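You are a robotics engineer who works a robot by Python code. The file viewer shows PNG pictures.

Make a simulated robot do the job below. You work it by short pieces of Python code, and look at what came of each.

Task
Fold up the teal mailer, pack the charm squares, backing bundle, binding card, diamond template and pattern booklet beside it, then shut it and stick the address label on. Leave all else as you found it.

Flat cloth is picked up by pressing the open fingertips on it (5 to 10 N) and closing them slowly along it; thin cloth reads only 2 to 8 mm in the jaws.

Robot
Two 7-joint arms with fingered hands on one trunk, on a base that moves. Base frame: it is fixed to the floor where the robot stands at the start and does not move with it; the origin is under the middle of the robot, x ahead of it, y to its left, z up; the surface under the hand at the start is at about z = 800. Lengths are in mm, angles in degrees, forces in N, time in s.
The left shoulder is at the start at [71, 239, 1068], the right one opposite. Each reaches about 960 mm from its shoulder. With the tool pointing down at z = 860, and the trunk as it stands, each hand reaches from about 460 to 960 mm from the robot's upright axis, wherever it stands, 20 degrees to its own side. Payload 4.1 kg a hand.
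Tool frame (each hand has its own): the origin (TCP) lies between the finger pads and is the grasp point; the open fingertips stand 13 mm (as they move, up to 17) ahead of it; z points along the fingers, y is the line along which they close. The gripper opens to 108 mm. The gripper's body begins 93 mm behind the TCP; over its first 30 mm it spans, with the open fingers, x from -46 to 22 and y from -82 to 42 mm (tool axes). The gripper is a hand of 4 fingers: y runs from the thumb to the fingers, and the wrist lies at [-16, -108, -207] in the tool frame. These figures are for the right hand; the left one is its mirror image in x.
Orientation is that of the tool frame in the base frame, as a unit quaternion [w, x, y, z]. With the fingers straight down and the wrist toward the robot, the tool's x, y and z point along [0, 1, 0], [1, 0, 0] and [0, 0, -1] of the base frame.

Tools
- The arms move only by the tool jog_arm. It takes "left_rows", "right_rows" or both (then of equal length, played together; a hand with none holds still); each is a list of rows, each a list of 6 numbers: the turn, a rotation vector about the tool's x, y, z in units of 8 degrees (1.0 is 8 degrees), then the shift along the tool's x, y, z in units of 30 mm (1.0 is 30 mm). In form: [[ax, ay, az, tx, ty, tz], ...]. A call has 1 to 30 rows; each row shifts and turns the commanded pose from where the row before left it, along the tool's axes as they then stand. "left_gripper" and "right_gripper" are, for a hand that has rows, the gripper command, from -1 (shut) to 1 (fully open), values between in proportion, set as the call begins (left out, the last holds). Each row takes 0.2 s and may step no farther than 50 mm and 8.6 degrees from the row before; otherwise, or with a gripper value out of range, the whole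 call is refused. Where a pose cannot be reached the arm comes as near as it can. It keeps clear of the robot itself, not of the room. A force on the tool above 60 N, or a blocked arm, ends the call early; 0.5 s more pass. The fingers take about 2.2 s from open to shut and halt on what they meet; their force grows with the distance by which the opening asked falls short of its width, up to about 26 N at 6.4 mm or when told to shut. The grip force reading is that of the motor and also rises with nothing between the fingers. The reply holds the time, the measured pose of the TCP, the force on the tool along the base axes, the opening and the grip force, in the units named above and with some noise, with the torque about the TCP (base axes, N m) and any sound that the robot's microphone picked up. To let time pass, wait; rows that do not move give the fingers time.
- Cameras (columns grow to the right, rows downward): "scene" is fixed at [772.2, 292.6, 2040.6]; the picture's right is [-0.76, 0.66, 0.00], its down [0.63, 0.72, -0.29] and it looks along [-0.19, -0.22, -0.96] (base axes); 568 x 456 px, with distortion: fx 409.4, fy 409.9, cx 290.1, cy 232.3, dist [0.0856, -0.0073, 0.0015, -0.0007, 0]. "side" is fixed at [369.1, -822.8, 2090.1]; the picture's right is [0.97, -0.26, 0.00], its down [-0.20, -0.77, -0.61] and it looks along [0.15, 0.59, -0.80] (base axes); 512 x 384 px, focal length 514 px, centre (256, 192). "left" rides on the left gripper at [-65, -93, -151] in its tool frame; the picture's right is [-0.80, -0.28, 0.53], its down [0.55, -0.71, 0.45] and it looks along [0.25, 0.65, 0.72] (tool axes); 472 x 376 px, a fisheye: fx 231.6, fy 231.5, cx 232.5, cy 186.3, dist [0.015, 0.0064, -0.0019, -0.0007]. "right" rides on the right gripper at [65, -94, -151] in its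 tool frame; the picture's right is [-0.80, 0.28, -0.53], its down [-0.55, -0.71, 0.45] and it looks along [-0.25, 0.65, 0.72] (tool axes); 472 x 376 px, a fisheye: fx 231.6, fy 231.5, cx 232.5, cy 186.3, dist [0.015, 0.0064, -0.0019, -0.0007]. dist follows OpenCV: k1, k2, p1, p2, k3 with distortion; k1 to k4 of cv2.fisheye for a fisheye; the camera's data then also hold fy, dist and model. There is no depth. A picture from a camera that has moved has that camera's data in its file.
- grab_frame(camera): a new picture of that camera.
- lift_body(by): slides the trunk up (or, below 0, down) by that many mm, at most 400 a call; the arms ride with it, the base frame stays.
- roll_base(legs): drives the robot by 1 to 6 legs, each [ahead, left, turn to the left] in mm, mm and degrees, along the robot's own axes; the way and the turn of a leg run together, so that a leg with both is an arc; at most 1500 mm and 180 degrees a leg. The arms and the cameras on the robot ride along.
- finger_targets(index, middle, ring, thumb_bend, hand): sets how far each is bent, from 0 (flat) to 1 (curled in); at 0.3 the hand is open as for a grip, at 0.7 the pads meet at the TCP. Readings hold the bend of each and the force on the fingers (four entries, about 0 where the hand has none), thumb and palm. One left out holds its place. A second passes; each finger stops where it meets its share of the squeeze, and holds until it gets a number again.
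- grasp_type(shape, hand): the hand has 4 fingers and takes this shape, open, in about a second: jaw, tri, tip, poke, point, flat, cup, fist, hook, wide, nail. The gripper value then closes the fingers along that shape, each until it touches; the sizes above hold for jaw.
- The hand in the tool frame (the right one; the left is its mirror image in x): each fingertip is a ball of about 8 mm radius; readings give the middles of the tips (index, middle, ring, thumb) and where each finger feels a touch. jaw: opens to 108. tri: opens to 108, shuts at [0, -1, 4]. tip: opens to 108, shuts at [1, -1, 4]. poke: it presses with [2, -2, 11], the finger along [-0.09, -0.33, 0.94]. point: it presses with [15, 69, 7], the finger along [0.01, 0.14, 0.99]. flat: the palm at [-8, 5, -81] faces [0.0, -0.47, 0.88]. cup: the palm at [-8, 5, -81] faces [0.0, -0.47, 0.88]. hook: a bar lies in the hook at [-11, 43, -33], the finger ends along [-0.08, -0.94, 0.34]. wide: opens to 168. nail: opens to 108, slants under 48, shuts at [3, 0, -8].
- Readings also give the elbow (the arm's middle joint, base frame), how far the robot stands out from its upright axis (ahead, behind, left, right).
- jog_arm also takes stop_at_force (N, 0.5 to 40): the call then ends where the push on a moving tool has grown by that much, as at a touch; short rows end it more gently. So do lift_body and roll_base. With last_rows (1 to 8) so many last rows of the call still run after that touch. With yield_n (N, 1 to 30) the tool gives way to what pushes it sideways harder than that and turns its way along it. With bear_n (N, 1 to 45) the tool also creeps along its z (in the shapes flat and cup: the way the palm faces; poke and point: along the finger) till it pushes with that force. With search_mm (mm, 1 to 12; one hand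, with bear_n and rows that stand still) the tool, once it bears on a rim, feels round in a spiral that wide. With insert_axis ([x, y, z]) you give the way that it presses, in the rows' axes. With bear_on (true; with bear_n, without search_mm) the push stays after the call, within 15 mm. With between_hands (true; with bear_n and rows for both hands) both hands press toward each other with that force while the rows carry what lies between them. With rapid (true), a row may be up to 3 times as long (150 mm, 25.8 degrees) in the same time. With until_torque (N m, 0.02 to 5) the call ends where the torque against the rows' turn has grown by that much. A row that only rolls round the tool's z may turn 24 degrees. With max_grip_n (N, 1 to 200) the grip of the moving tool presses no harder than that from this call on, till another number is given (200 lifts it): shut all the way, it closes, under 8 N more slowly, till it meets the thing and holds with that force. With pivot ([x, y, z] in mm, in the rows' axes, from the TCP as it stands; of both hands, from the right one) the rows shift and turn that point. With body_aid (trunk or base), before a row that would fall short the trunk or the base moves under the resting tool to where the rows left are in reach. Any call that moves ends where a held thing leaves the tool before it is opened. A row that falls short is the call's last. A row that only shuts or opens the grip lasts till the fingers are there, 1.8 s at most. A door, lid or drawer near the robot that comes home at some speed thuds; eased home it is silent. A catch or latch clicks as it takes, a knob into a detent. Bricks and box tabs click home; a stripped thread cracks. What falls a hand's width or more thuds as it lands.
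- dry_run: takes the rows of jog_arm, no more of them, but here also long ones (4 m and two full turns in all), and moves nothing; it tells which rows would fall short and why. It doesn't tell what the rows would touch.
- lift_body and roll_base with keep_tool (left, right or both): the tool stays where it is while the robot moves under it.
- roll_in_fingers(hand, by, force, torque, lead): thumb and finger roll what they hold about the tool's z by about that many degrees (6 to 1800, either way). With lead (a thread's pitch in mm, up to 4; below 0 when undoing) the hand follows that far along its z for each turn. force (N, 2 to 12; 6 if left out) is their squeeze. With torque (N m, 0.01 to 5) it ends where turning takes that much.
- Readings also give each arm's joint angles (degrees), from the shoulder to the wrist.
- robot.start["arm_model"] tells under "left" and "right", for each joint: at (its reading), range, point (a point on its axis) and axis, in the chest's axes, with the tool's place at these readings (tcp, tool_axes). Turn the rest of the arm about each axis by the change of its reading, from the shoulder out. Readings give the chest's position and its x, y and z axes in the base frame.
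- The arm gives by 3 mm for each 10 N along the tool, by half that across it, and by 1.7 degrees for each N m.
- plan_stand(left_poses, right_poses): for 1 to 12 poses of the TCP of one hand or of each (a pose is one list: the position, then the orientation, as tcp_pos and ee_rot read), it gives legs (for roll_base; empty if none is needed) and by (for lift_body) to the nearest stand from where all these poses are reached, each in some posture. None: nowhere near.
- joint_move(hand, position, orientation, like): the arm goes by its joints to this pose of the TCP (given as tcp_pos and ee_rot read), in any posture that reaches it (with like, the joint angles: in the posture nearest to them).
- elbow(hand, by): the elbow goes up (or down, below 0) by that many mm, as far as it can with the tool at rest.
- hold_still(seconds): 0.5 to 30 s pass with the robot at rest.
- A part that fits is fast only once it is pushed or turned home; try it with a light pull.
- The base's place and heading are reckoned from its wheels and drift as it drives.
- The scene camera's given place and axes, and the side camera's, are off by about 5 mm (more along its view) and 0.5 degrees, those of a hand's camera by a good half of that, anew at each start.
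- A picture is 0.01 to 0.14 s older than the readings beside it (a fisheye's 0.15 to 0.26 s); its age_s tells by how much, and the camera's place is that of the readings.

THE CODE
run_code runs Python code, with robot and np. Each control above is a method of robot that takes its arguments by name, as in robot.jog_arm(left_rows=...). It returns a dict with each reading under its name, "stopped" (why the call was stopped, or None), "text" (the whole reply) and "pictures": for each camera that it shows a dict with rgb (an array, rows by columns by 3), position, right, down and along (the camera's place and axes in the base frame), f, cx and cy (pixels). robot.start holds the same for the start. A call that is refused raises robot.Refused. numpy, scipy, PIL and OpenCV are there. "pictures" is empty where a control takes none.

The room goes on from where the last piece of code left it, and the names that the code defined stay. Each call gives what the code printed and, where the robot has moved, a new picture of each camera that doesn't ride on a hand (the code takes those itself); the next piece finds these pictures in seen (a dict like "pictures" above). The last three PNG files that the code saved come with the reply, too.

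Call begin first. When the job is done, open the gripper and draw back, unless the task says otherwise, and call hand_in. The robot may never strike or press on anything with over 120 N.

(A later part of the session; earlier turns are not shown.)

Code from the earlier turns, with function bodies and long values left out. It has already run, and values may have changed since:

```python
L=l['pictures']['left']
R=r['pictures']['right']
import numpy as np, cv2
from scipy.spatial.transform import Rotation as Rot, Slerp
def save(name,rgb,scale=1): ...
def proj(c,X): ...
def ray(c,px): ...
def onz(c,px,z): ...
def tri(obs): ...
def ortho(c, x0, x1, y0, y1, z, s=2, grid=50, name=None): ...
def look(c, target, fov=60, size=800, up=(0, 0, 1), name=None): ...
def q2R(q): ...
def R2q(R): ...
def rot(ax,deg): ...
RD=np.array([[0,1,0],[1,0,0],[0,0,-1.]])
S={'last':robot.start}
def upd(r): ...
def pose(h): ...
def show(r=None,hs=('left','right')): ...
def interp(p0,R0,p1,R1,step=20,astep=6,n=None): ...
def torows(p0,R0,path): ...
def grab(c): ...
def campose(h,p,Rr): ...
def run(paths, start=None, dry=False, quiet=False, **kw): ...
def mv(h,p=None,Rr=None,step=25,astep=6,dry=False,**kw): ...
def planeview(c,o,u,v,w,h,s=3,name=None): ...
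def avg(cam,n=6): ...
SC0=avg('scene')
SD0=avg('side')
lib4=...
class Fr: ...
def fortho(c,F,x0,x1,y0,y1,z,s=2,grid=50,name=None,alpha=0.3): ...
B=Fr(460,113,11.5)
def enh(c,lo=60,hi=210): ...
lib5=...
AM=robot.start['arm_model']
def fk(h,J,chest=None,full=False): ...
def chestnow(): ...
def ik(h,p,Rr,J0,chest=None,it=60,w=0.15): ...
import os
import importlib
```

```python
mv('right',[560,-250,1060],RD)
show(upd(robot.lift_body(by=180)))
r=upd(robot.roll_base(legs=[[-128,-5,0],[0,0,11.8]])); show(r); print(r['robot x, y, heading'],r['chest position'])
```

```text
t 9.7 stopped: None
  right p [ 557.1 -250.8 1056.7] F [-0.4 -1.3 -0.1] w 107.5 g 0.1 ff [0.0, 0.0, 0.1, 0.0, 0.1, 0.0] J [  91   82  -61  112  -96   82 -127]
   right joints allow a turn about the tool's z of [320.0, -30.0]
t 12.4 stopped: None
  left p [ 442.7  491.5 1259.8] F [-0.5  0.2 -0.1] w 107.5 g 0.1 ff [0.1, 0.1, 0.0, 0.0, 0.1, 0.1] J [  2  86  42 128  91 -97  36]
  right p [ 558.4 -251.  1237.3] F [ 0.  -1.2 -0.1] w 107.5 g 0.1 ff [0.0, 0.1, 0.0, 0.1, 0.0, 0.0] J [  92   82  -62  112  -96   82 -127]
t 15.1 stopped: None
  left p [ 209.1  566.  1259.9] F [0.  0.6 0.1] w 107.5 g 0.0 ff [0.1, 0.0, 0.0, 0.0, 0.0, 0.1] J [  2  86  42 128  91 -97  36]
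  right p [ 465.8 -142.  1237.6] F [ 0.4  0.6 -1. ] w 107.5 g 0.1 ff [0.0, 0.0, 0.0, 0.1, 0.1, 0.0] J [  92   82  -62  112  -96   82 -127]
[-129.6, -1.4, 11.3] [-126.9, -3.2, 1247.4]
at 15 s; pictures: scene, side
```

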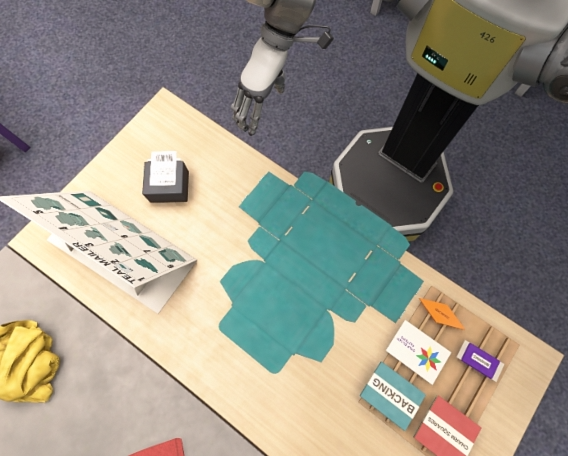

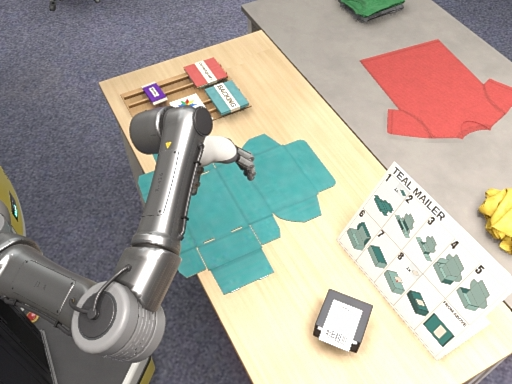

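```python
SC1=avg('scene')
lib6=r'''
T=Fr(460,113,11.5,800)
def tp(h):
    p,Rr=pose(h); return T.l(p), T.R.T@Rr
def W(path): return [(T.w(p),T.R@Rr) for p,Rr in path]
def showT(r=None,hs=('left','right')):
    r=r or S['last']
    print('t',r.get('time'),'stopped:',r.get('stopped'))
    for h in hs:
        print(' ',h,'p',np.round(T.l(r[h+'_tcp_pos']),1),'F',np.round(np.array(r[h+'_contact_force'])@T.R,1),'w',r[h+'_gripper_width'],'ff',r[h+'_finger forces'],'J',np.round(r[h+'_joint angles']).astype(int))
    for k in r:
        if k not in robot.start and k!='pictures' and 'allow a turn' not in k: print('  ',k,r[k])
def runT(paths,quiet=False,**kw):
    r=run({h:W(p) for h,p in paths.items()},quiet=True,**kw)
    if kw.get('dry'): print(r['text']); return r
    if not quiet: showT(r,tuple(paths))
    return r
def go(h,p=None,Rr=None,step=25,astep=6,**kw):
    p0,R0=tp(h); p=p0 if p is None else np.array(p,float); Rr=R0 if Rr is None else Rr
    return runT({h:interp(p0,R0,p,Rr,step,astep)},**kw)
def tips(h):
    p,Rr=tp(h); return p+np.array(S['last'][h+'_fingertips'])@Rr.T
def shape(h,s): return upd(robot.grasp_type(shape=s,hand=h))
def fing(h,**k): return upd(robot.finger_targets(hand=h,**k))
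def grip(h,g,n=1,**kw): return upd(robot.jog_arm(**{h+'_rows':[[0.]*6]*n,h+'_gripper':g},**kw))
def cT(c):
    c2=dict(c); c2['position']=T.l(c['position'])
    for k in ('right','down','along'): c2[k]=c[k]@T.R
    return c2
'''
open('lib6.py','w').write(lib6); exec(lib6)
showT()
go('left',[-100,260,330],RD)
go('right',[20,-60,380],rot('z',-30)@RD)
cl=cT(grab('left')); save('l.png',cl['rgb'],2)
FT={}
for b in (0,0.1,0.2,0.3,0.4,0.5,0.6,0.7,0.8,0.9,1.0):
    r=fing('right',index=b,middle=b,ring=b,thumb_bend=0); FT['f',b]=np.array(r['right_fingertips']); print(b,r['right_bend'],r['right_fingertips'])
fing('right',index=0,middle=0,ring=0)
for b in (0,0.1,0.2,0.3,0.4,0.5,0.6,0.7,0.8,0.9,1.0):
    r=fing('right',thumb_bend=b); FT['t',b]=np.array(r['right_fingertips']); print(b,r['right_bend'],r['right_fingertips'][3])
```

```text
t 15.1 stopped: None
  left p [-155.5  493.9  459.9] F [0.1 0.6 0.1] w 107.5 ff [0.1, 0.0, 0.0, 0.0, 0.0, 0.1] J [  2  86  42 128  91 -97  36]
  right p [ -45.2 -251.   437.6] F [ 0.5  0.5 -1. ] w 107.5 ff [0.0, 0.0, 0.0, 0.1, 0.1, 0.0] J [  92   82  -62  112  -96   82 -127]
t 18.3 stopped: None
  left p [-101.8  258.8  332.3] F [0.1 0.2 0.8] w 107.7 ff [0.0, 0.1, 0.0, 0.0, 0.0, 0.0] J [-34 134  34 144  61 -47  95]
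t 20.7 stopped: None
  right p [ 18.7 -58.4 380.5] F [-1.2 -0.5 -0.4] w 107.5 ff [0.0, 0.1, 0.1, 0.0, 0.0, 0.0] J [ 102   43  -73   94 -108  101  -83]
0 [0.13, 0.0, 0.0, 0.01] [[10.5, 86.4, -8.3], [-11.8, 115.0, -21.6], [-35.0, 104.8, -25.4], [-9.7, -83.1, -7.7]]
0.1 [0.09, 0.1, 0.1, 0.01] [[10.9, 91.9, -14.4], [-12.2, 99.7, -8.1], [-32.5, 93.4, -14.8], [-9.7, -83.1, -7.7]]
0.2 [0.21, 0.2, 0.2, 0.01] [[9.9, 75.3, -1.5], [-10.7, 80.8, 1.1], [-30.1, 77.8, -5.3], [-9.7, -83.1, -7.7]]
0.3 [0.3, 0.3, 0.3, 0.01] [[7.6, 61.2, 3.2], [-10.9, 61.7, 3.7], [-27.3, 61.5, -0.8], [-9.7, -83.1, -7.7]]
0.4 [0.4, 0.4, 0.4, 0.01] [[9.5, 49.9, 3.4], [-10.4, 48.5, 3.9], [-27.1, 49.1, -0.7], [-9.7, -83.1, -7.7]]
0.5 [0.5, 0.5, 0.5, 0.01] [[7.9, 35.5, 3.9], [-9.6, 35.4, 4.4], [-27.2, 34.5, 0.1], [-9.7, -83.1, -7.7]]
0.6 [0.6, 0.6, 0.6, 0.01] [[7.7, 21.2, 4.1], [-10.6, 21.6, 4.1], [-28.2, 21.6, -0.2], [-9.7, -83.1, -7.7]]
0.7 [0.7, 0.7, 0.7, 0.01] [[8.8, 8.3, 4.5], [-10.5, 7.7, 4.1], [-27.8, 9.2, -0.6], [-9.7, -83.1, -7.7]]
0.8 [0.76, 0.79, 0.79, 0.01] [[5.4, -7.6, -6.7], [-10.9, -10.0, -13.9], [-26.9, -11.2, -16.8], [-9.7, -83.1, -7.7]]
0.9 [0.84, 0.88, 0.88, 0.01] [[3.7, -17.0, -24.9], [-10.9, -15.9, -37.3], [-26.5, -18.4, -42.3], [-9.7, -83.1, -7.7]]
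1.0 [0.91, 0.98, 0.98, 0.01] [[3.9, -17.4, -43.7], [-9.5, -11.2, -58.7], [-27.0, -13.4, -64.2], [-9.7, -83.1, -7.7]]
0 [0.3, 0.39, 0.46, 0.0] [-9.7, -83.1, -7.7]
0.1 [0.04, 0.15, 0.17, 0.18] [-9.0, -76.8, -5.3]
0.2 [0.0, 0.04, 0.02, 0.28] [-8.5, -69.0, -1.4]
0.3 [0.0, 0.0, 0.0, 0.3] [-7.3, -61.8, 1.7]
0.4 [0.0, 0.0, 0.0, 0.27] [-7.1, -60.5, 1.8]
0.5 [0.0, 0.0, 0.0, 0.23] [-6.0, -53.2, 4.0]
0.6 [0.0, 0.0, 0.0, 0.29] [-4.2, -38.6, 5.8]
0.7 [0.0, 0.0, 0.0, 0.3] [-0.6, -18.6, 6.7]
0.8 [0.0, 0.0, 0.0, 0.82] [2.3, -2.1, 2.4]
0.9 [0.0, 0.0, 0.0, 0.92] [8.9, 28.1, -19.5]
1.0 [0.0, 0.0, 0.0, 1.0] [12.7, 38.6, -36.9]
at 47 s; pictures: scene, side, l.png
```

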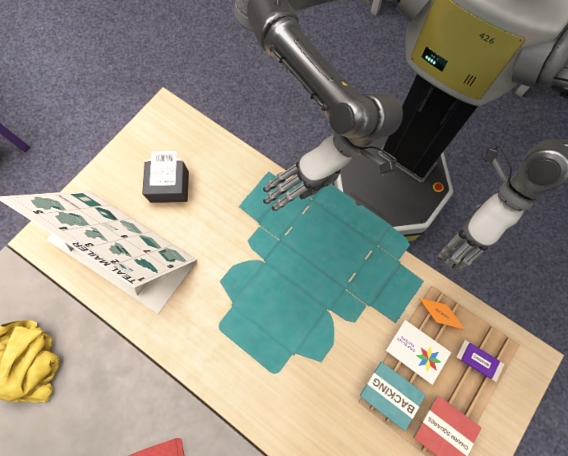

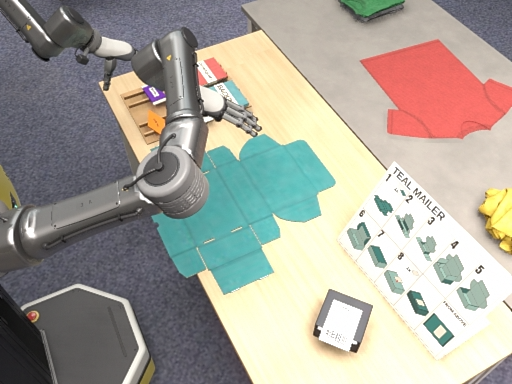

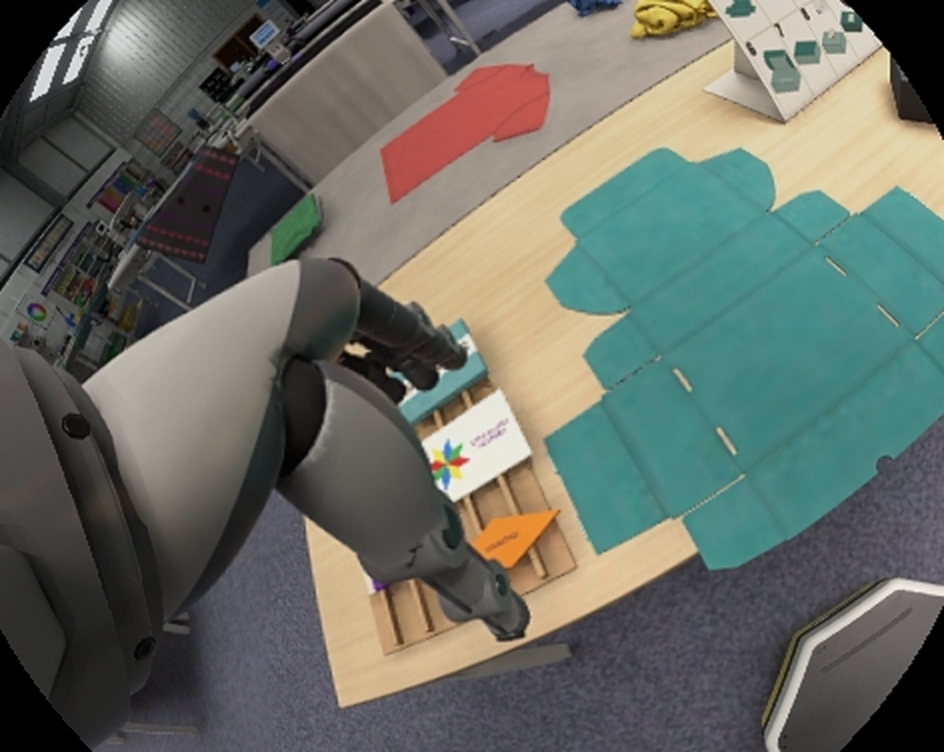

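```python
shape('right','jaw')
go('right',[30,-40,330],rot('z',10)@RD)
go('left',[80,210,300],rot('z',-50)@rot('y',-10)@RD)
cl=cT(grab('left')); save('l.png',cl['rgb'],2)
def handside(c,h,name=None,s=3,x=0):
    p,Rr=tp(h)
    im=planeview(c,p+Rr@np.array([x,150,-230]),-Rr[:,1],Rr[:,2],300,270,s).copy()
    ov=im.copy()
    for y in range(-150,151,50):
        cv2.line(ov,(int((150-y)*s),0),(int((150-y)*s),im.shape[0]),(255,0,0),1)
    for z in range(-200,41,50):
        cv2.line(ov,(0,int((230+z)*s)),(im.shape[1],int((230+z)*s)),(255,0,0),1)
    im=cv2.addWeighted(ov,0.4,im,0.6,0)
    for y in range(-100,151,50): cv2.putText(im,str(y),(int((150-y)*s)+2,12),0,0.45,(255,255,0),1)
    for z in range(-200,41,50): cv2.putText(im,str(z),(2,int((230+z)*s)-2),0,0.45,(255,255,0),1)
    if name: save(name,im)
    return im
handside(cl,'right','a.png');
```

```text
t 49.6 stopped: None
  right p [ 28.3 -39.9 329.8] F [-0.8 -0.4 -0.1] w 107.8 ff [0.0, 0.0, 0.0, 0.0, 0.0, 0.0] J [  93   49  -71   99 -110   75 -117]
t 52.5 stopped: None
  left p [ 65.4 215.  306.9] F [ 0.3 -0.3  0. ] w 107.7 ff [0.1, 0.0, 0.0, 0.1, 0.0, 0.1] J [-66 146  60 106 116 -17  -2]
   left hand out of reach, approached as far as the arm can row 9 (row 9: joint 1, 2 at its end (1 is at the shoulder); short by 15.0 mm and 4.0 degrees)
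at 53 s; pictures: scene, side, l.png, a.png
```

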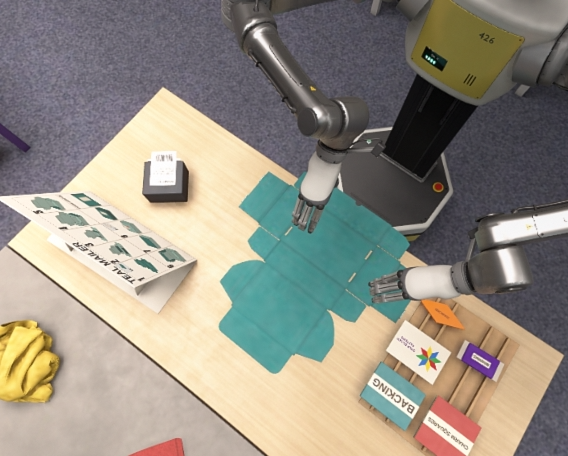

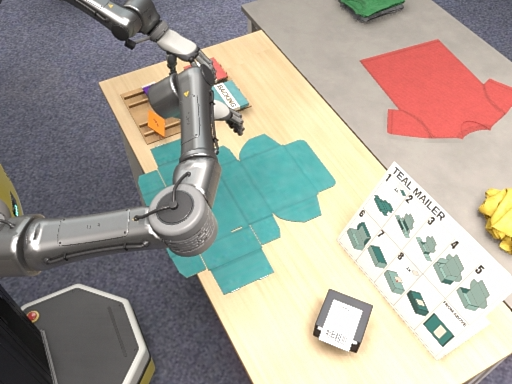

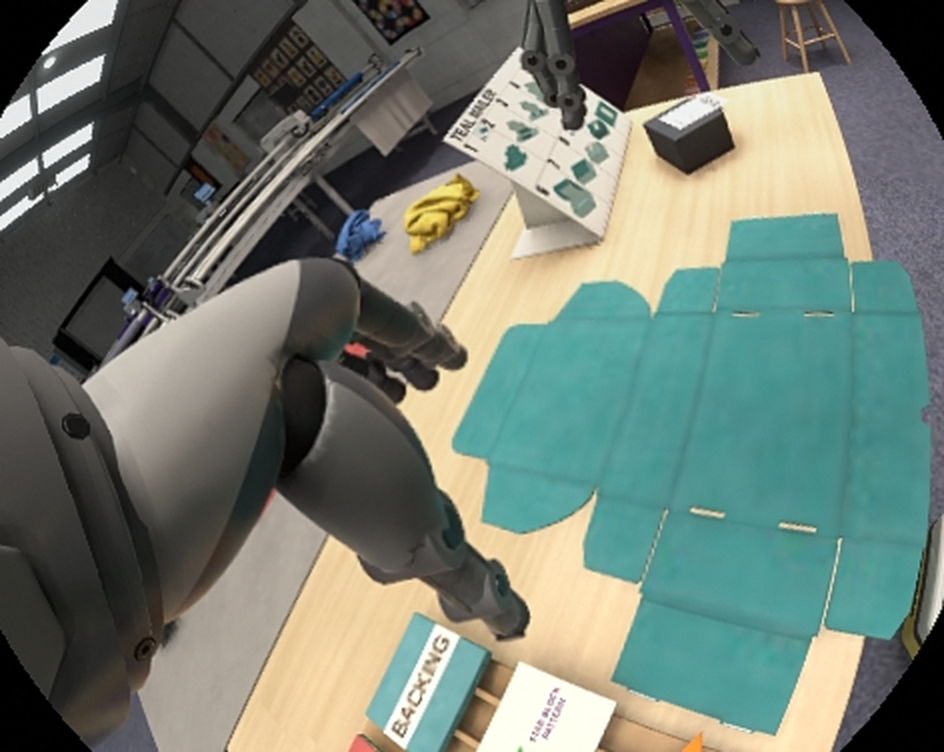

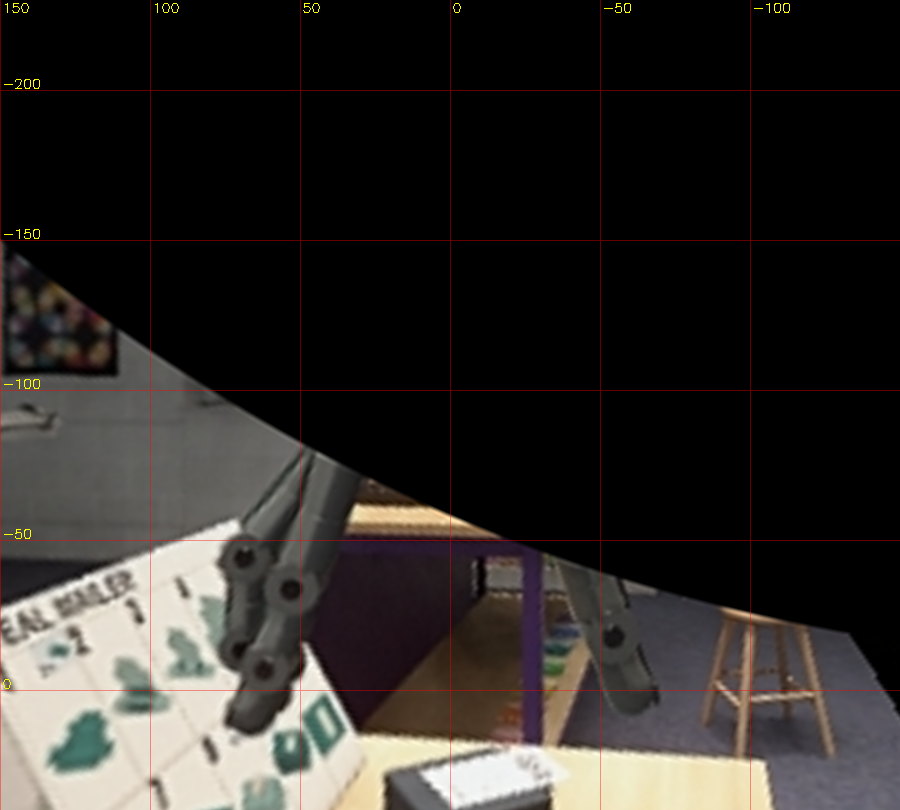

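```python
lib7=r'''
def ikT(h,p,Rr,J0=None,chest=None,**k):
    J0=S['last'][h+'_joint angles'] if J0 is None else J0
    return ik(h,T.w(p),T.R@Rr,J0,chest,**k)
JN={'right':[90,60,-65,100,-105,75,-110],'left':[90,60,65,100,105,-75,110]}
def jm(h,p,Rr,like=None):
    if like is None: like=ikT(h,np.array(p,float),Rr,JN[h])[0]
    r=upd(robot.joint_move(hand=h,position=[float(v) for v in T.w(p)],orientation=R2q(T.R@Rr),like=[float(v) for v in like])); showT(r,(h,)); return r
'''
open('lib7.py','w').write(lib7); exec(lib7)
print(T.l(S['last']['left_elbow']),T.l(S['last']['right_elbow']))
Rl=rot('z',-50)@rot('y',-20)@RD
J,e,m=ikT('left',np.array([80,260,380.]),Rl,JN['left']); print(J.round(),e,m)
go('right',[30,-60,230],rot('z',10)@RD)
jm('left',[80,260,380],Rl,J)
```

```text
[-302.22204044  477.2339974   628.        ] [-172.1653059  -394.29127234  548.8       ]
[ 46.  60. -14. 108.  87. -67.  -4.] 2.5317379412946733e-13 35.54267792193103
t 54.0 stopped: None
  right p [ 30.2 -59.5 227.6] F [ 0.3  0.5 -0.6] w 107.8 ff [0.1, 0.1, 0.0, 0.0, 0.0, 0.1] J [  85   49  -76  102 -120   69 -113]
t 58.3 stopped: None
  left p [ 80.9 260.3 379.7] F [0.9 0.2 0.2] w 107.7 ff [0.0, 0.0, 0.0, 0.0, 0.0, 0.0] J [ 55  74 -35 110  96 -50  -4]
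at 58 s; pictures: scene, side
```

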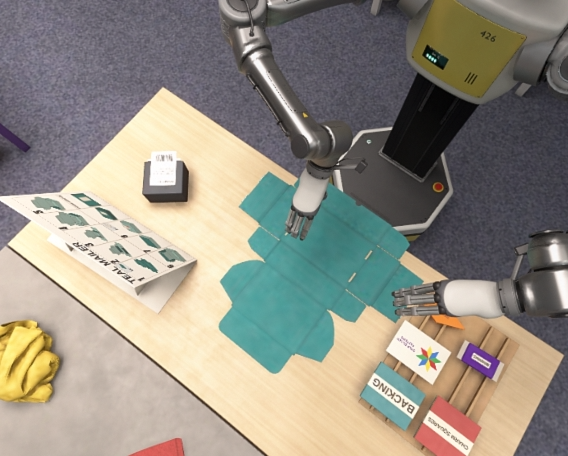

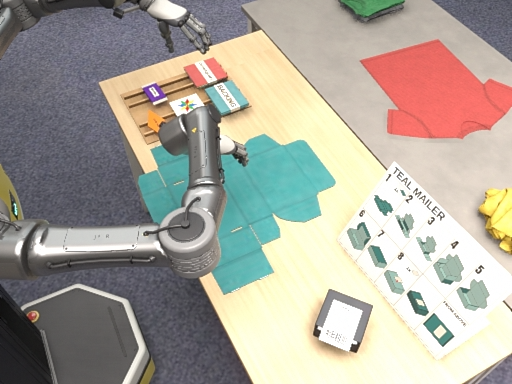

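```python
go('right',[30,-40,260],rot('z',10)@RD)
go('left',[90,190,330],rot('z',-65)@rot('y',-25)@RD)
ims={};SH={}
def snap(n):
    cl=cT(grab('left')); ims[n]=cl; SH[n]=np.array(S['last']['right_fingertips']); im=handside(cl,'right',None,2)
    cv2.putText(im,n,(300,40),0,0.8,(255,255,0),2); print(n,S['last']['right_fingertips'],S['last']['right_bend'],S['last']['right_gripper_width']); return im
a=[]
a.append(snap('jaw'))
save('l.png',ims['jaw']['rgb'],2)
grip('right',-1,n=12,max_grip_n=5); a.append(snap('jaw shut'))
for s in ('point','poke','flat','nail'):
    shape('right',s); upd(robot.hold_still(seconds=1.5)); a.append(snap(s))
save('a.png',np.vstack([np.hstack(a[:3]),np.hstack(a[3:6])]))
```

```text
t 59.2 stopped: None
  right p [ 33.1 -40.2 259.5] F [ 0.1 -0.2  0.2] w 107.8 ff [0.0, 0.0, 0.1, 0.0, 0.0, 0.0] J [  87   47  -74  100 -117   71 -114]
t 60.5 stopped: None
  left p [ 90.2 190.1 328.7] F [-0.2  0.1 -0.5] w 107.7 ff [0.1, 0.0, 0.1, 0.0, 0.0, 0.0] J [ 53  62 -34 103 104 -51 -24]
jaw [[8.7, 62.4, 3.6], [-10.5, 62.1, 4.2], [-28.2, 61.3, -0.2], [-6.8, -60.5, 2.0]] [0.3, 0.3, 0.3, 0.25] 107.8
jaw shut [[8.2, 6.6, 4.7], [-10.2, 3.3, 3.7], [-26.8, 3.8, -0.1], [1.8, -5.9, 3.2]] [0.7, 0.71, 0.71, 0.7] 0.1
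point [[14.4, 68.1, -0.8], [-11.5, -7.7, -61.4], [-26.9, -9.9, -68.2], [10.9, 35.4, -29.1]] [0.27, 0.99, 1.0, 0.99] 103.9
poke [[1.0, -0.3, 2.8], [-10.0, -4.0, -51.2], [-26.8, -6.7, -59.5], [6.6, -3.0, -44.4]] [0.71, 0.93, 0.95, 1.0] 0.0
flat [[11.2, 101.3, -21.5], [-11.2, 114.8, -21.1], [-35.8, 105.2, -25.8], [14.4, 54.3, -30.4]] [0.01, 0.0, 0.0, 0.3] 0.0
nail [[0.1, 60.5, 2.7], [-9.3, -4.1, -51.0], [-27.7, -9.0, -58.9], [-6.9, -60.3, 1.6]] [0.3, 0.93, 0.95, 0.31] 100.8
at 78 s; pictures: scene, side, l.png, a.png
```

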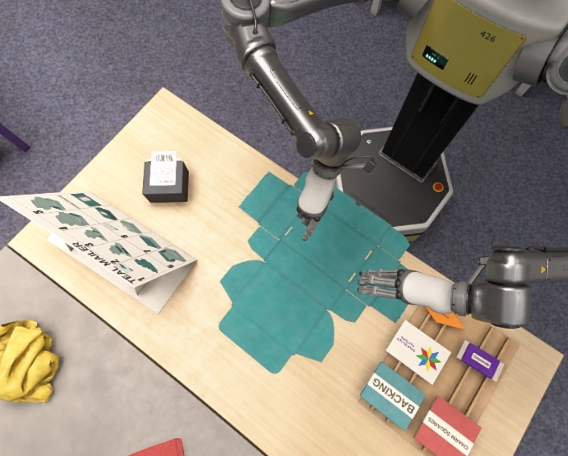

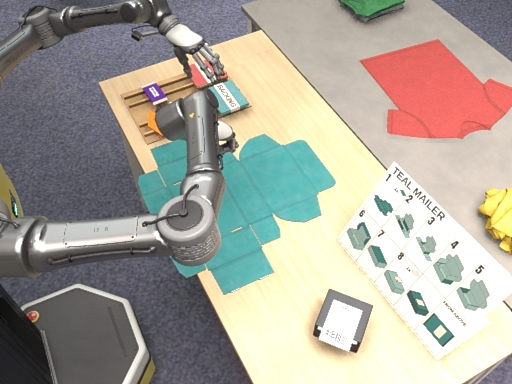

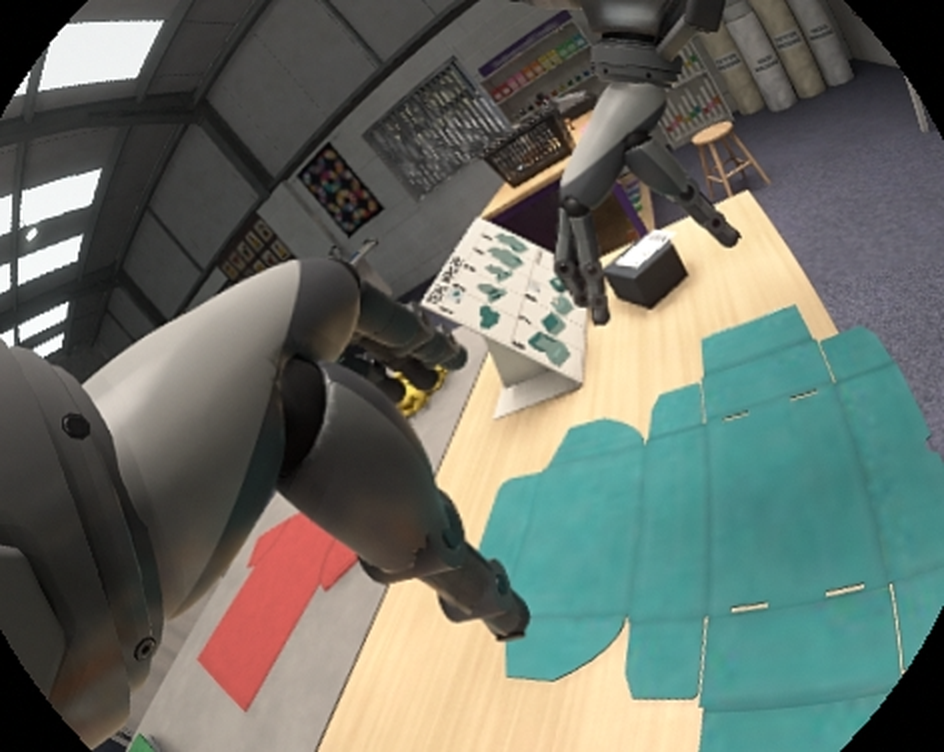

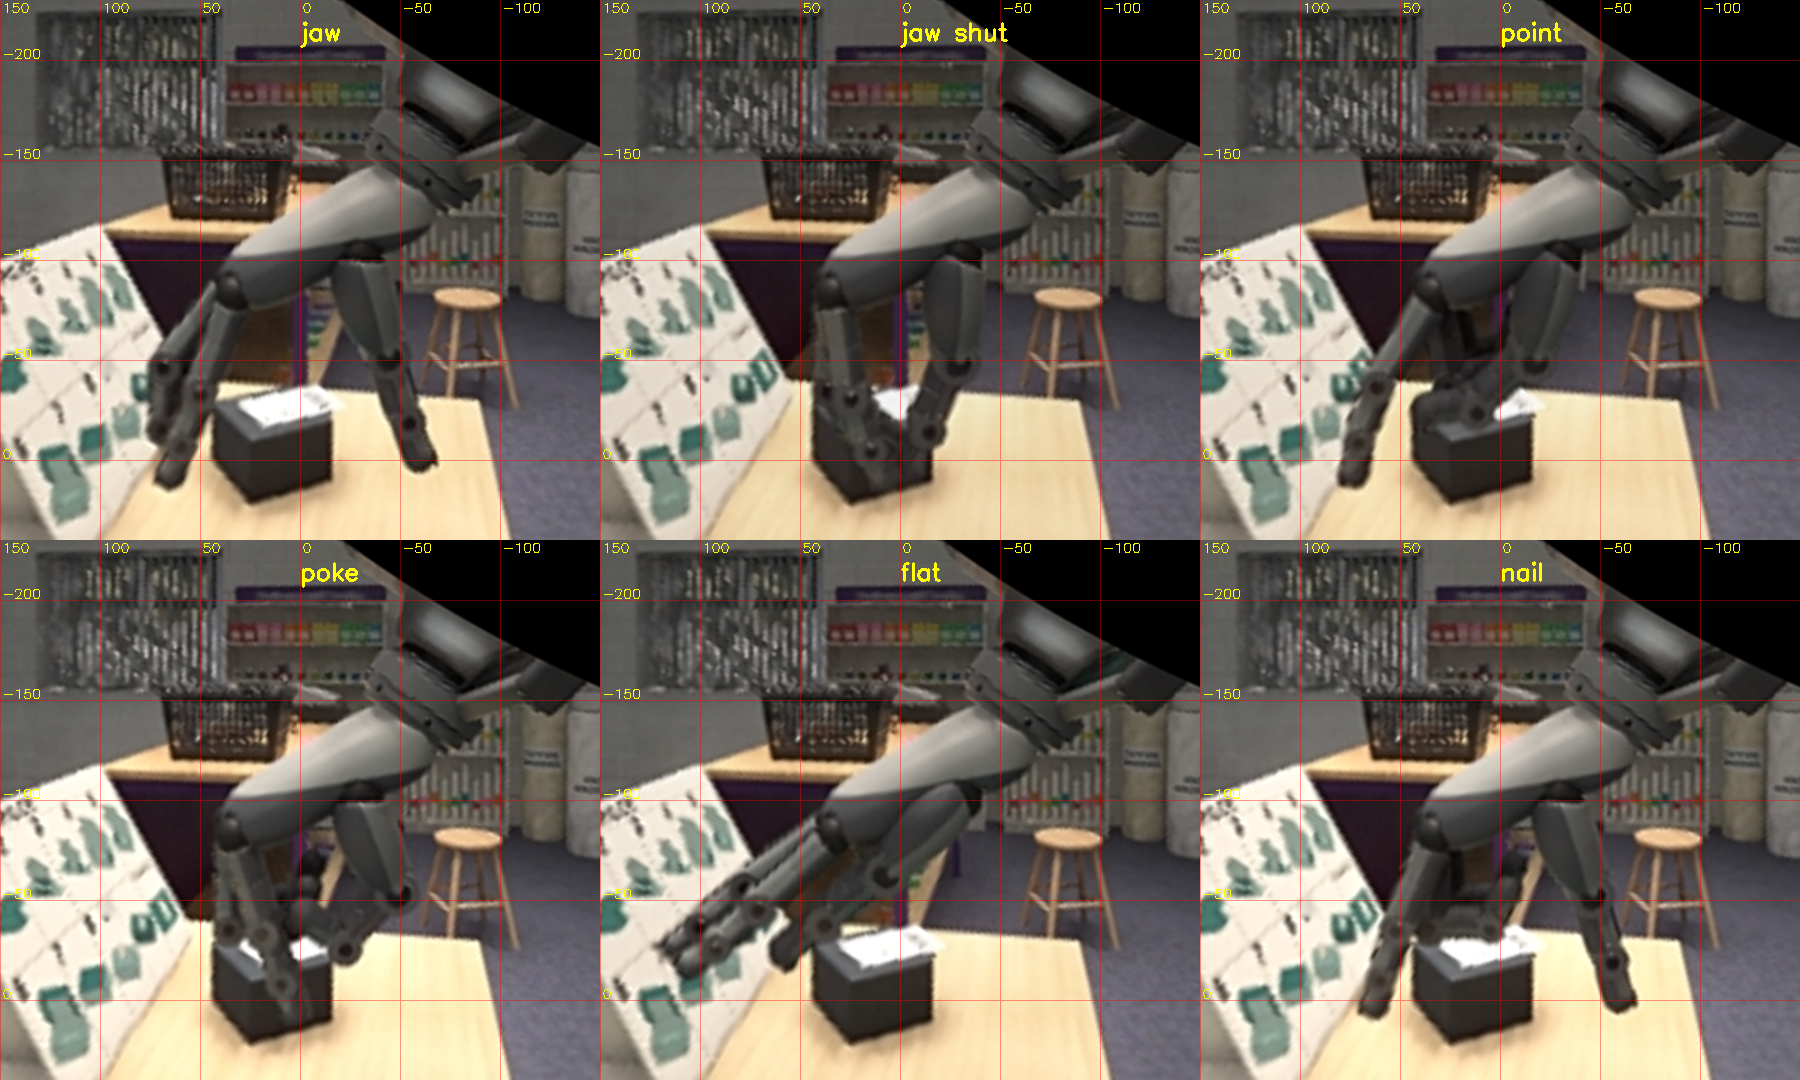

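```python
grip('right',-0.4,n=8); n1=snap('nail 30'); 
grip('right',-1,n=8); n2=snap('nail shut')
save('a.png',np.hstack([handside(ims['nail 30'],'right',None,4)[500:],handside(ims['nail shut'],'right',None,4)[500:]])[:,250:2200])
shape('right','jaw')
CAL=[]
def shot(h,n=2):
    upd(robot.hold_still(seconds=0.6))
    c=cT(avg(h,n)); c['h']=h; c['tp']=tp(h); return c
go('left',[0,330,330],rot('z',-30)@RD)
for p,yw,pt in (([60,-60,200],0,0),([120,-130,180],45,0),([60,-20,150],-20,10),([160,-80,230],80,5),([20,-170,160],20,-10)):
    go('right',p,rot('z',yw)@rot('y',pt)@RD); CAL.append(shot('right'))
go('right',[0,-330,330],rot('z',30)@RD)
for p,yw,pt in (([60,-60,200],0,0),([120,-130,180],45,0),([60,-20,150],-20,10),([160,-80,230],80,5),([20,-170,160],20,-10)):
    go('left',np.array(p)*[1,-1,1],rot('z',-yw)@rot('y',pt)@RD); CAL.append(shot('left'))
save('b.png',np.vstack([np.hstack([c['rgb'] for c in CAL[i:i+5]]) for i in (0,5)]),0.8)
```

```text
nail 30 [[1.3, 23.5, -8.5], [-9.3, -4.1, -51.0], [-26.7, -8.1, -60.3], [-1.2, -24.7, -8.7]] [0.66, 0.93, 0.95, 0.29] 32.6
nail shut [[3.1, 5.9, -6.5], [-9.2, -4.1, -61.4], [-27.5, -4.5, -70.0], [2.3, -6.4, -8.1]] [0.74, 1.0, 1.0, 0.28] 0.0
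t 89.9 stopped: None
  left p [  0.9 329.  330.9] F [-0.   0.3 -0.8] w 107.7 ff [0.0, 0.0, 0.0, 0.0, 0.0, 0.0] J [ 54  86 -42 123  84 -61  25]
t 91.1 stopped: None
  right p [ 58. -61. 201.] F [ 0.   0.2 -0.3] w 105.2 ff [0.0, 0.0, 0.0, 0.1, 0.1, 0.1] J [  84   45  -77   96 -124   72 -105]
t 93.5 stopped: None
  right p [ 110.3 -116.9  182.3] F [-0.3  0.5 -0.6] w 105.2 ff [0.1, 0.1, 0.0, 0.0, 0.1, 0.0] J [  78   52  -79   80  -94   44 -171]
   right hand out of reach, approached as far as the arm can row 7 (row 7: joint 7 at its end (1 is at the shoulder); short by 6.0 mm and 3.0 degrees)
t 96.5 stopped: None
  right p [ 61.5 -19.2 150.7] F [ 0.4 -0.4  0.1] w 105.2 ff [0.0, 0.1, 0.0, 0.0, 0.0, 0.1] J [  87   33  -84   80 -114   77  -90]
t 99.5 stopped: None
  right p [118.1 -56.7 196.5] F [0.6 0.2 0.1] w 105.2 ff [0.0, 0.0, 0.0, 0.0, 0.0, 0.0] J [  81   42  -76   70  -92   54 -171]
   right hand out of reach, approached as far as the arm can row 11 (row 11: joint 7 at its end (1 is at the shoulder); short by 7.0 mm and 6.0 degrees)
t 102.6 stopped: None
  right p [  20.8 -170.   164. ] F [ 0.8 -0.3  0.4] w 105.2 ff [0.0, 0.0, 0.0, 0.0, 0.1, 0.0] J [  71   67  -75  112 -133   48 -121]
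t 106.1 stopped: None
  right p [   3.  -297.9  294.4] F [-0.6  0.3  0. ] w 105.2 ff [0.0, 0.1, 0.0, 0.0, 0.0, 0.1] J [  62   83  -53  103  -89   55 -172]
   right hand out of reach, approached as far as the arm can row 9 (row 9: joint 7 at its end (1 is at the shoulder); short by 23.0 mm and 1.0 degrees)
t 109.9 stopped: None
  left p [ 57.3  63.  199.9] F [-0.   0.4 -0.2] w 107.7 ff [0.0, 0.0, 0.1, 0.0, 0.0, 0.1] J [ 64  40 -64 114  38 -90  81]
t 113.2 stopped: None
  left p [120.1 130.7 181.3] F [0.6 1.5 0.8] w 107.7 ff [0.0, 0.0, 0.0, 0.0, 0.1, 0.0] J [ 65  51 -64  98  69 -54  18]
t 116.5 stopped: None
  left p [ 60.8  20.6 150. ] F [ 0.2 -0.2 -0.2] w 107.7 ff [0.0, 0.0, 0.0, 0.0, 0.1, 0.0] J [ 65  28 -66 100  43 -98  97]
t 121.0 stopped: None
  left p [157.9  79.7 229.3] F [-0.1 -0.3  0. ] w 107.7 ff [0.0, 0.0, 0.0, 0.0, 0.1, 0.0] J [ 76  36 -57  69  97 -72 -35]
t 124.3 stopped: None
  left p [ 19.8 170.3 161. ] F [ 0.5 -0.   0.3] w 107.7 ff [0.1, 0.0, 0.0, 0.0, 0.0, 0.0] J [ 40  56 -53 126  26 -65  58]
at 125 s; pictures: scene, side, a.png, b.png
```

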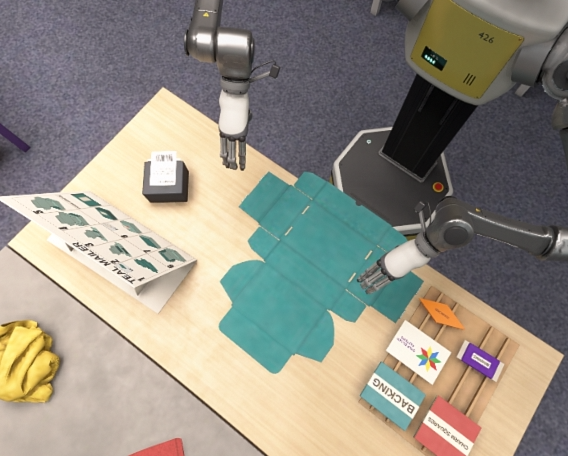

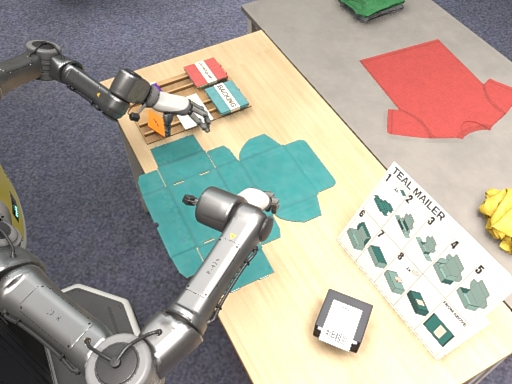

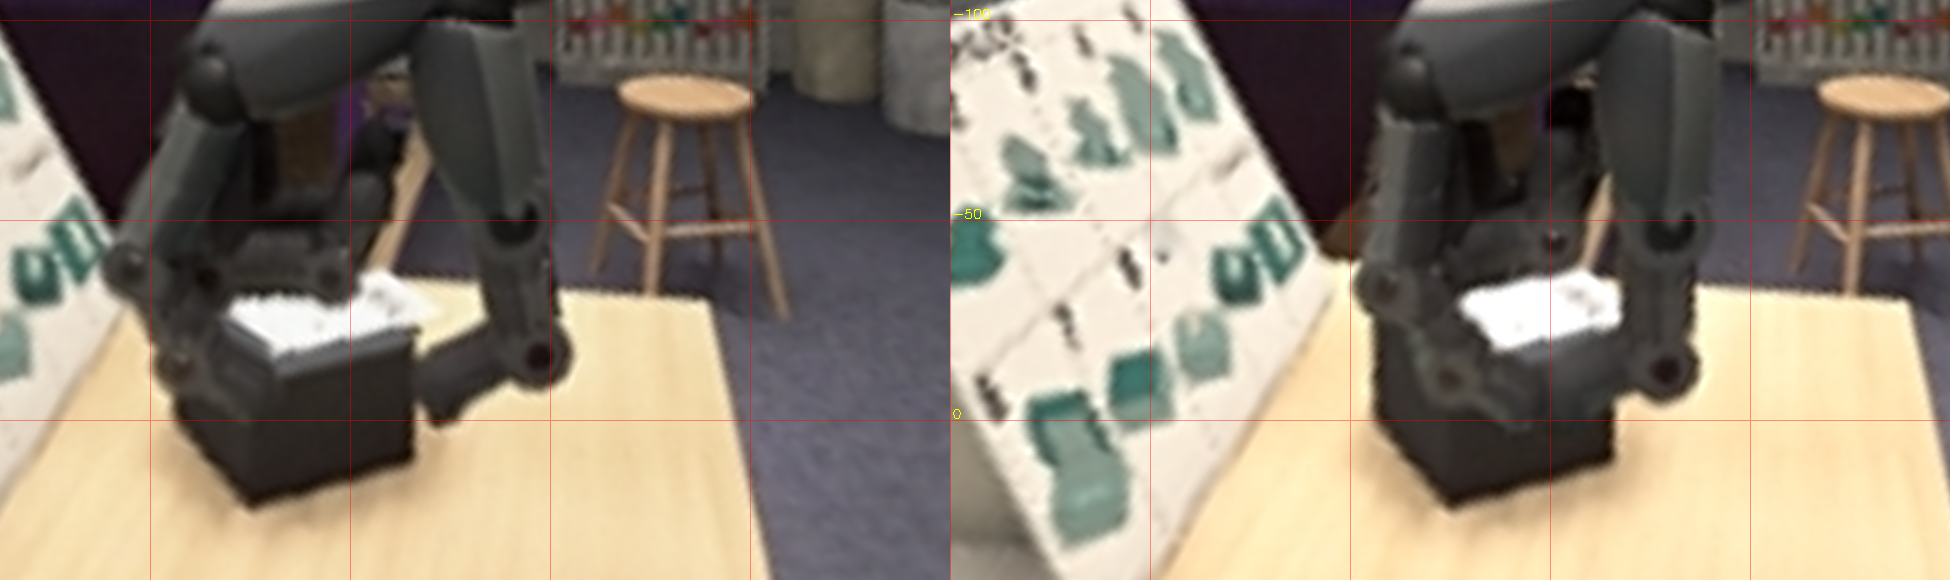

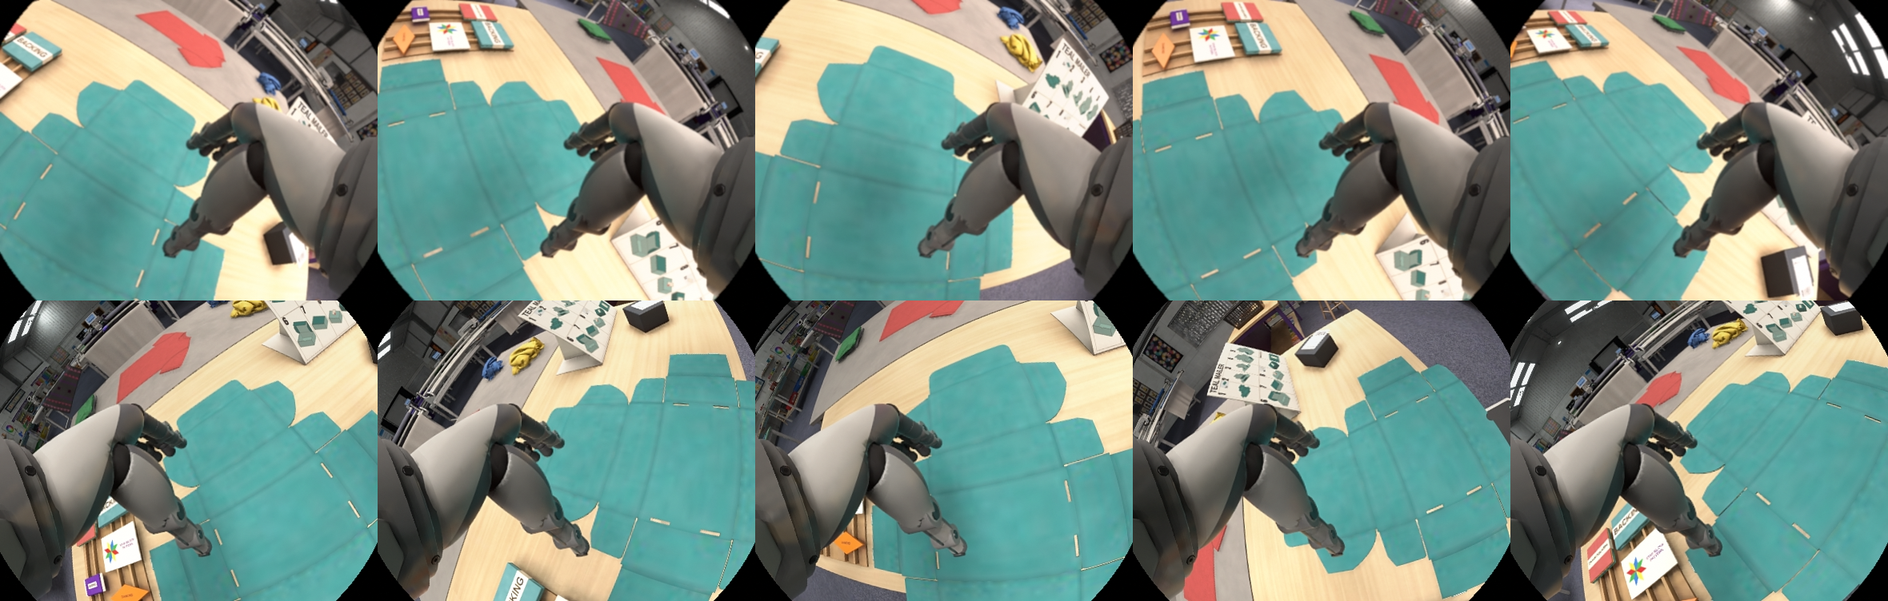

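```python
JN={'right':[60,50,-60,105,60,-65,35],'left':[60,50,-60,105,60,-65,35]}
jm('right',[0,-300,330],rot('z',30)@RD)
from scipy.optimize import least_squares
from scipy.ndimage import map_coordinates, gaussian_filter
# straight outline edges, on the +v side: (point a, point b, outward normal, id)
E=[((406,-85),(406,85),(1,0),0),((340,111),(380,111),(0,1),1),((245,190),(290,190),(0,1),2),((95,204),(142,204),(0,1),3),
   ((-20,299),(20,299),(0,1),4),((64,299),(74,299),(0,1),4),((-74,299),(-64,299),(0,1),4),
   ((80.3,226),(77.7,294),(1,0),5),((-80.3,226),(-77.7,294),(-1,0),5),((320.5,124),(298.5,185),(0.94,0.34),6),
   ((161.5,140),(159.5,170),(1,0),7),((-112,204),(-92,204),(0,1),3)]
pts=[];nrm=[];ids=[]
for a,b,n,i in E:
    for sg in (1,-1):
        if i==0 and sg==-1: continue
        k=max(2,int(np.hypot(b[0]-a[0],b[1]-a[1])/8))
        for t in np.linspace(0,1,k):
            pts.append([a[0]+(b[0]-a[0])*t,sg*(a[1]+(b[1]-a[1])*t)]); nrm.append([n[0],sg*n[1]]); ids.append(i)
# slots as ridges (8: across) and their ends (9,10)
for su in (1,-1):
    for sv in (1,-1):
        for u in (33,41,49,56): pts.append([su*u,sv*121.5]); nrm.append([0,sv]); ids.append(8)
        for v in (140,152,164,176,188): pts.append([su*85.5,sv*v]); nrm.append([su,0]); ids.append(9)
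pts=np.array(pts,float);nrm=np.array(nrm,float);ids=np.array(ids)
def corr(c,x):
    d=dict(c); M=np.array([c['right'],c['down'],c['along']]); 
    d['position']=c['position']+x[:3]@M
    M2=Rot.from_rotvec(np.radians(x[3:6])).as_matrix()@M
    d['right'],d['down'],d['along']=M2; return d
def measure(c,bp,off,rng=9):
    Rb=rot('z',bp[2])[:2,:2]; g=c['rgb'].astype(float); red=g[...,0]; teal=(g[...,1]-g[...,0])/(g[...,1]+5)
    s=np.arange(-rng,rng+.01,0.25); out=[]
    for j in range(len(pts)):
        q=(pts[j]+nrm[j]*(off[ids[j]]+s[:,None]))@Rb.T+bp[:2]; X=np.c_[q,np.full(len(s),bp[3])]
        uv=proj(c,X)
        if uv.min()<3 or uv[:,0].max()>g.shape[1]-4 or uv[:,1].max()>g.shape[0]-4: continue
        r=map_coordinates(red,uv[:,::-1].T,order=1); tl=map_coordinates(teal,uv[:,::-1].T,order=1)
        if ids[j]<8:
            if tl[:4].mean()<0.25 or r[-4:].mean()<190 or tl[-4:].mean()>0.08: continue
            th=(r[:4].mean()+r[-4:].mean())/2; k=np.argmax(r>th)
            if k==0: continue
            f=(th-r[k-1])/(r[k]-r[k-1]); out.append((j,uv[k-1]+(uv[k]-uv[k-1])*f))
        else:
            if tl[:3].mean()<0.25 or tl[-3:].mean()<0.25: continue
            w=r-max(r[:3].mean(),r[-3:].mean()); 
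            if w.max()<40: continue
            w=np.clip(w-0.3*w.max(),0,None); out.append((j,(uv*w[:,None]).sum(0)/w.sum()))
    return out
VC=CAL+[dict(cT(SC1),h='scene'),dict(cT(avg('side',3)),h='side'),dict(cT(SD0),h='side')]
names=['left','right','scene','side']
x=np.zeros(4+10+24); x[3]=2
def unp(x): return x[:4],x[4:14],{n:x[14+6*i:20+6*i] for i,n in enumerate(names)}
for it in range(3):
    bp,off,cc=unp(x); obs=[]
    for c in VC:
        m=measure(corr(c,cc[c['h']]),bp,off,10 if it==0 else 7)
        j=np.array([a for a,b in m]); M=np.array([c['right'],c['down'],c['along']])
        obs.append((c,j,np.array([ray(c,b) for a,b in m])@M.T))
    def res(x,ret=False):
        bp,off,cc=unp(x); o=[]; Rb=rot('z',bp[2])[:2,:2]
        for c,j,d in obs:
            c2=corr(c,cc[c['h']]); D=d@np.array([c2['right'],c2['down'],c2['along']]); t=(bp[3]-c2['position'][2])/D[:,2]
            X=(c2['position']+D*t[:,None])[:,:2]; q=(X-bp[:2])@Rb
            o.append((((q-pts[j])*nrm[j]).sum(1)-off[ids[j]])*(1 if c['h'] in('left','right') else 0.5))
        if ret: return o
        pr=[cc[n]/(np.array([3,3,3,.3,.3,.3]) if i<2 else np.array([10,10,10,.8,.8,.8]))*2 for i,n in enumerate(names)]
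        return np.concatenate(o+pr+[off/5])
    x=least_squares(res,x,loss='soft_l1').x
    print([ (len(o),round(float(np.std(o)),2)) for o in res(x,True)])
bp,off,cc=unp(x); print(bp.round(2),off.round(1)); print({k:v.round(2) for k,v in cc.items()})
```

```text
t 128.7 stopped: None
  right p [ 3.000e-01 -2.997e+02  3.298e+02] F [-0.9 -0.2  0.3] w 105.2 ff [0.0, 0.0, 0.0, 0.0, 0.1, 0.0] J [ 59  84 -47 124  81 -61  29]
[(100, 0.44), (91, 0.56), (105, 0.77), (90, 1.09), (100, 0.46), (100, 0.5), (109, 0.62), (108, 0.64), (103, 0.69), (104, 0.62), (141, 0.16), (148, 0.21), (142, 0.22)]
[(100, 0.44), (88, 0.48), (106, 0.71), (86, 0.96), (103, 0.37), (101, 0.48), (105, 0.56), (108, 0.6), (101, 0.67), (101, 0.58), (147, 0.14), (143, 0.16), (137, 0.18)]
[(100, 0.44), (88, 0.48), (104, 0.72), (85, 0.94), (103, 0.37), (101, 0.49), (105, 0.55), (108, 0.6), (101, 0.66), (101, 0.58), (146, 0.14), (143, 0.17), (136, 0.19)]
[0.41 1.66 0.03 0.78] [ 0.1  0.5 -0.5 -0.5 -1.7 -0.   0.3  1.4 -0.9  0.1]
{'left': array([ 0.94, -0.54,  3.91,  0.16, -0.14,  0.08]), 'right': array([-2.09, -1.75,  5.04,  0.13,  0.19, -0.39]), 'scene': array([ 0.56, -0.5 , 10.16, -0.08, -0.07, -0.1 ]), 'side': array([-5.25, -3.6 ,  7.18,  0.19, -0.27, -0.29])}
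at 129 s; pictures: scene, side
```

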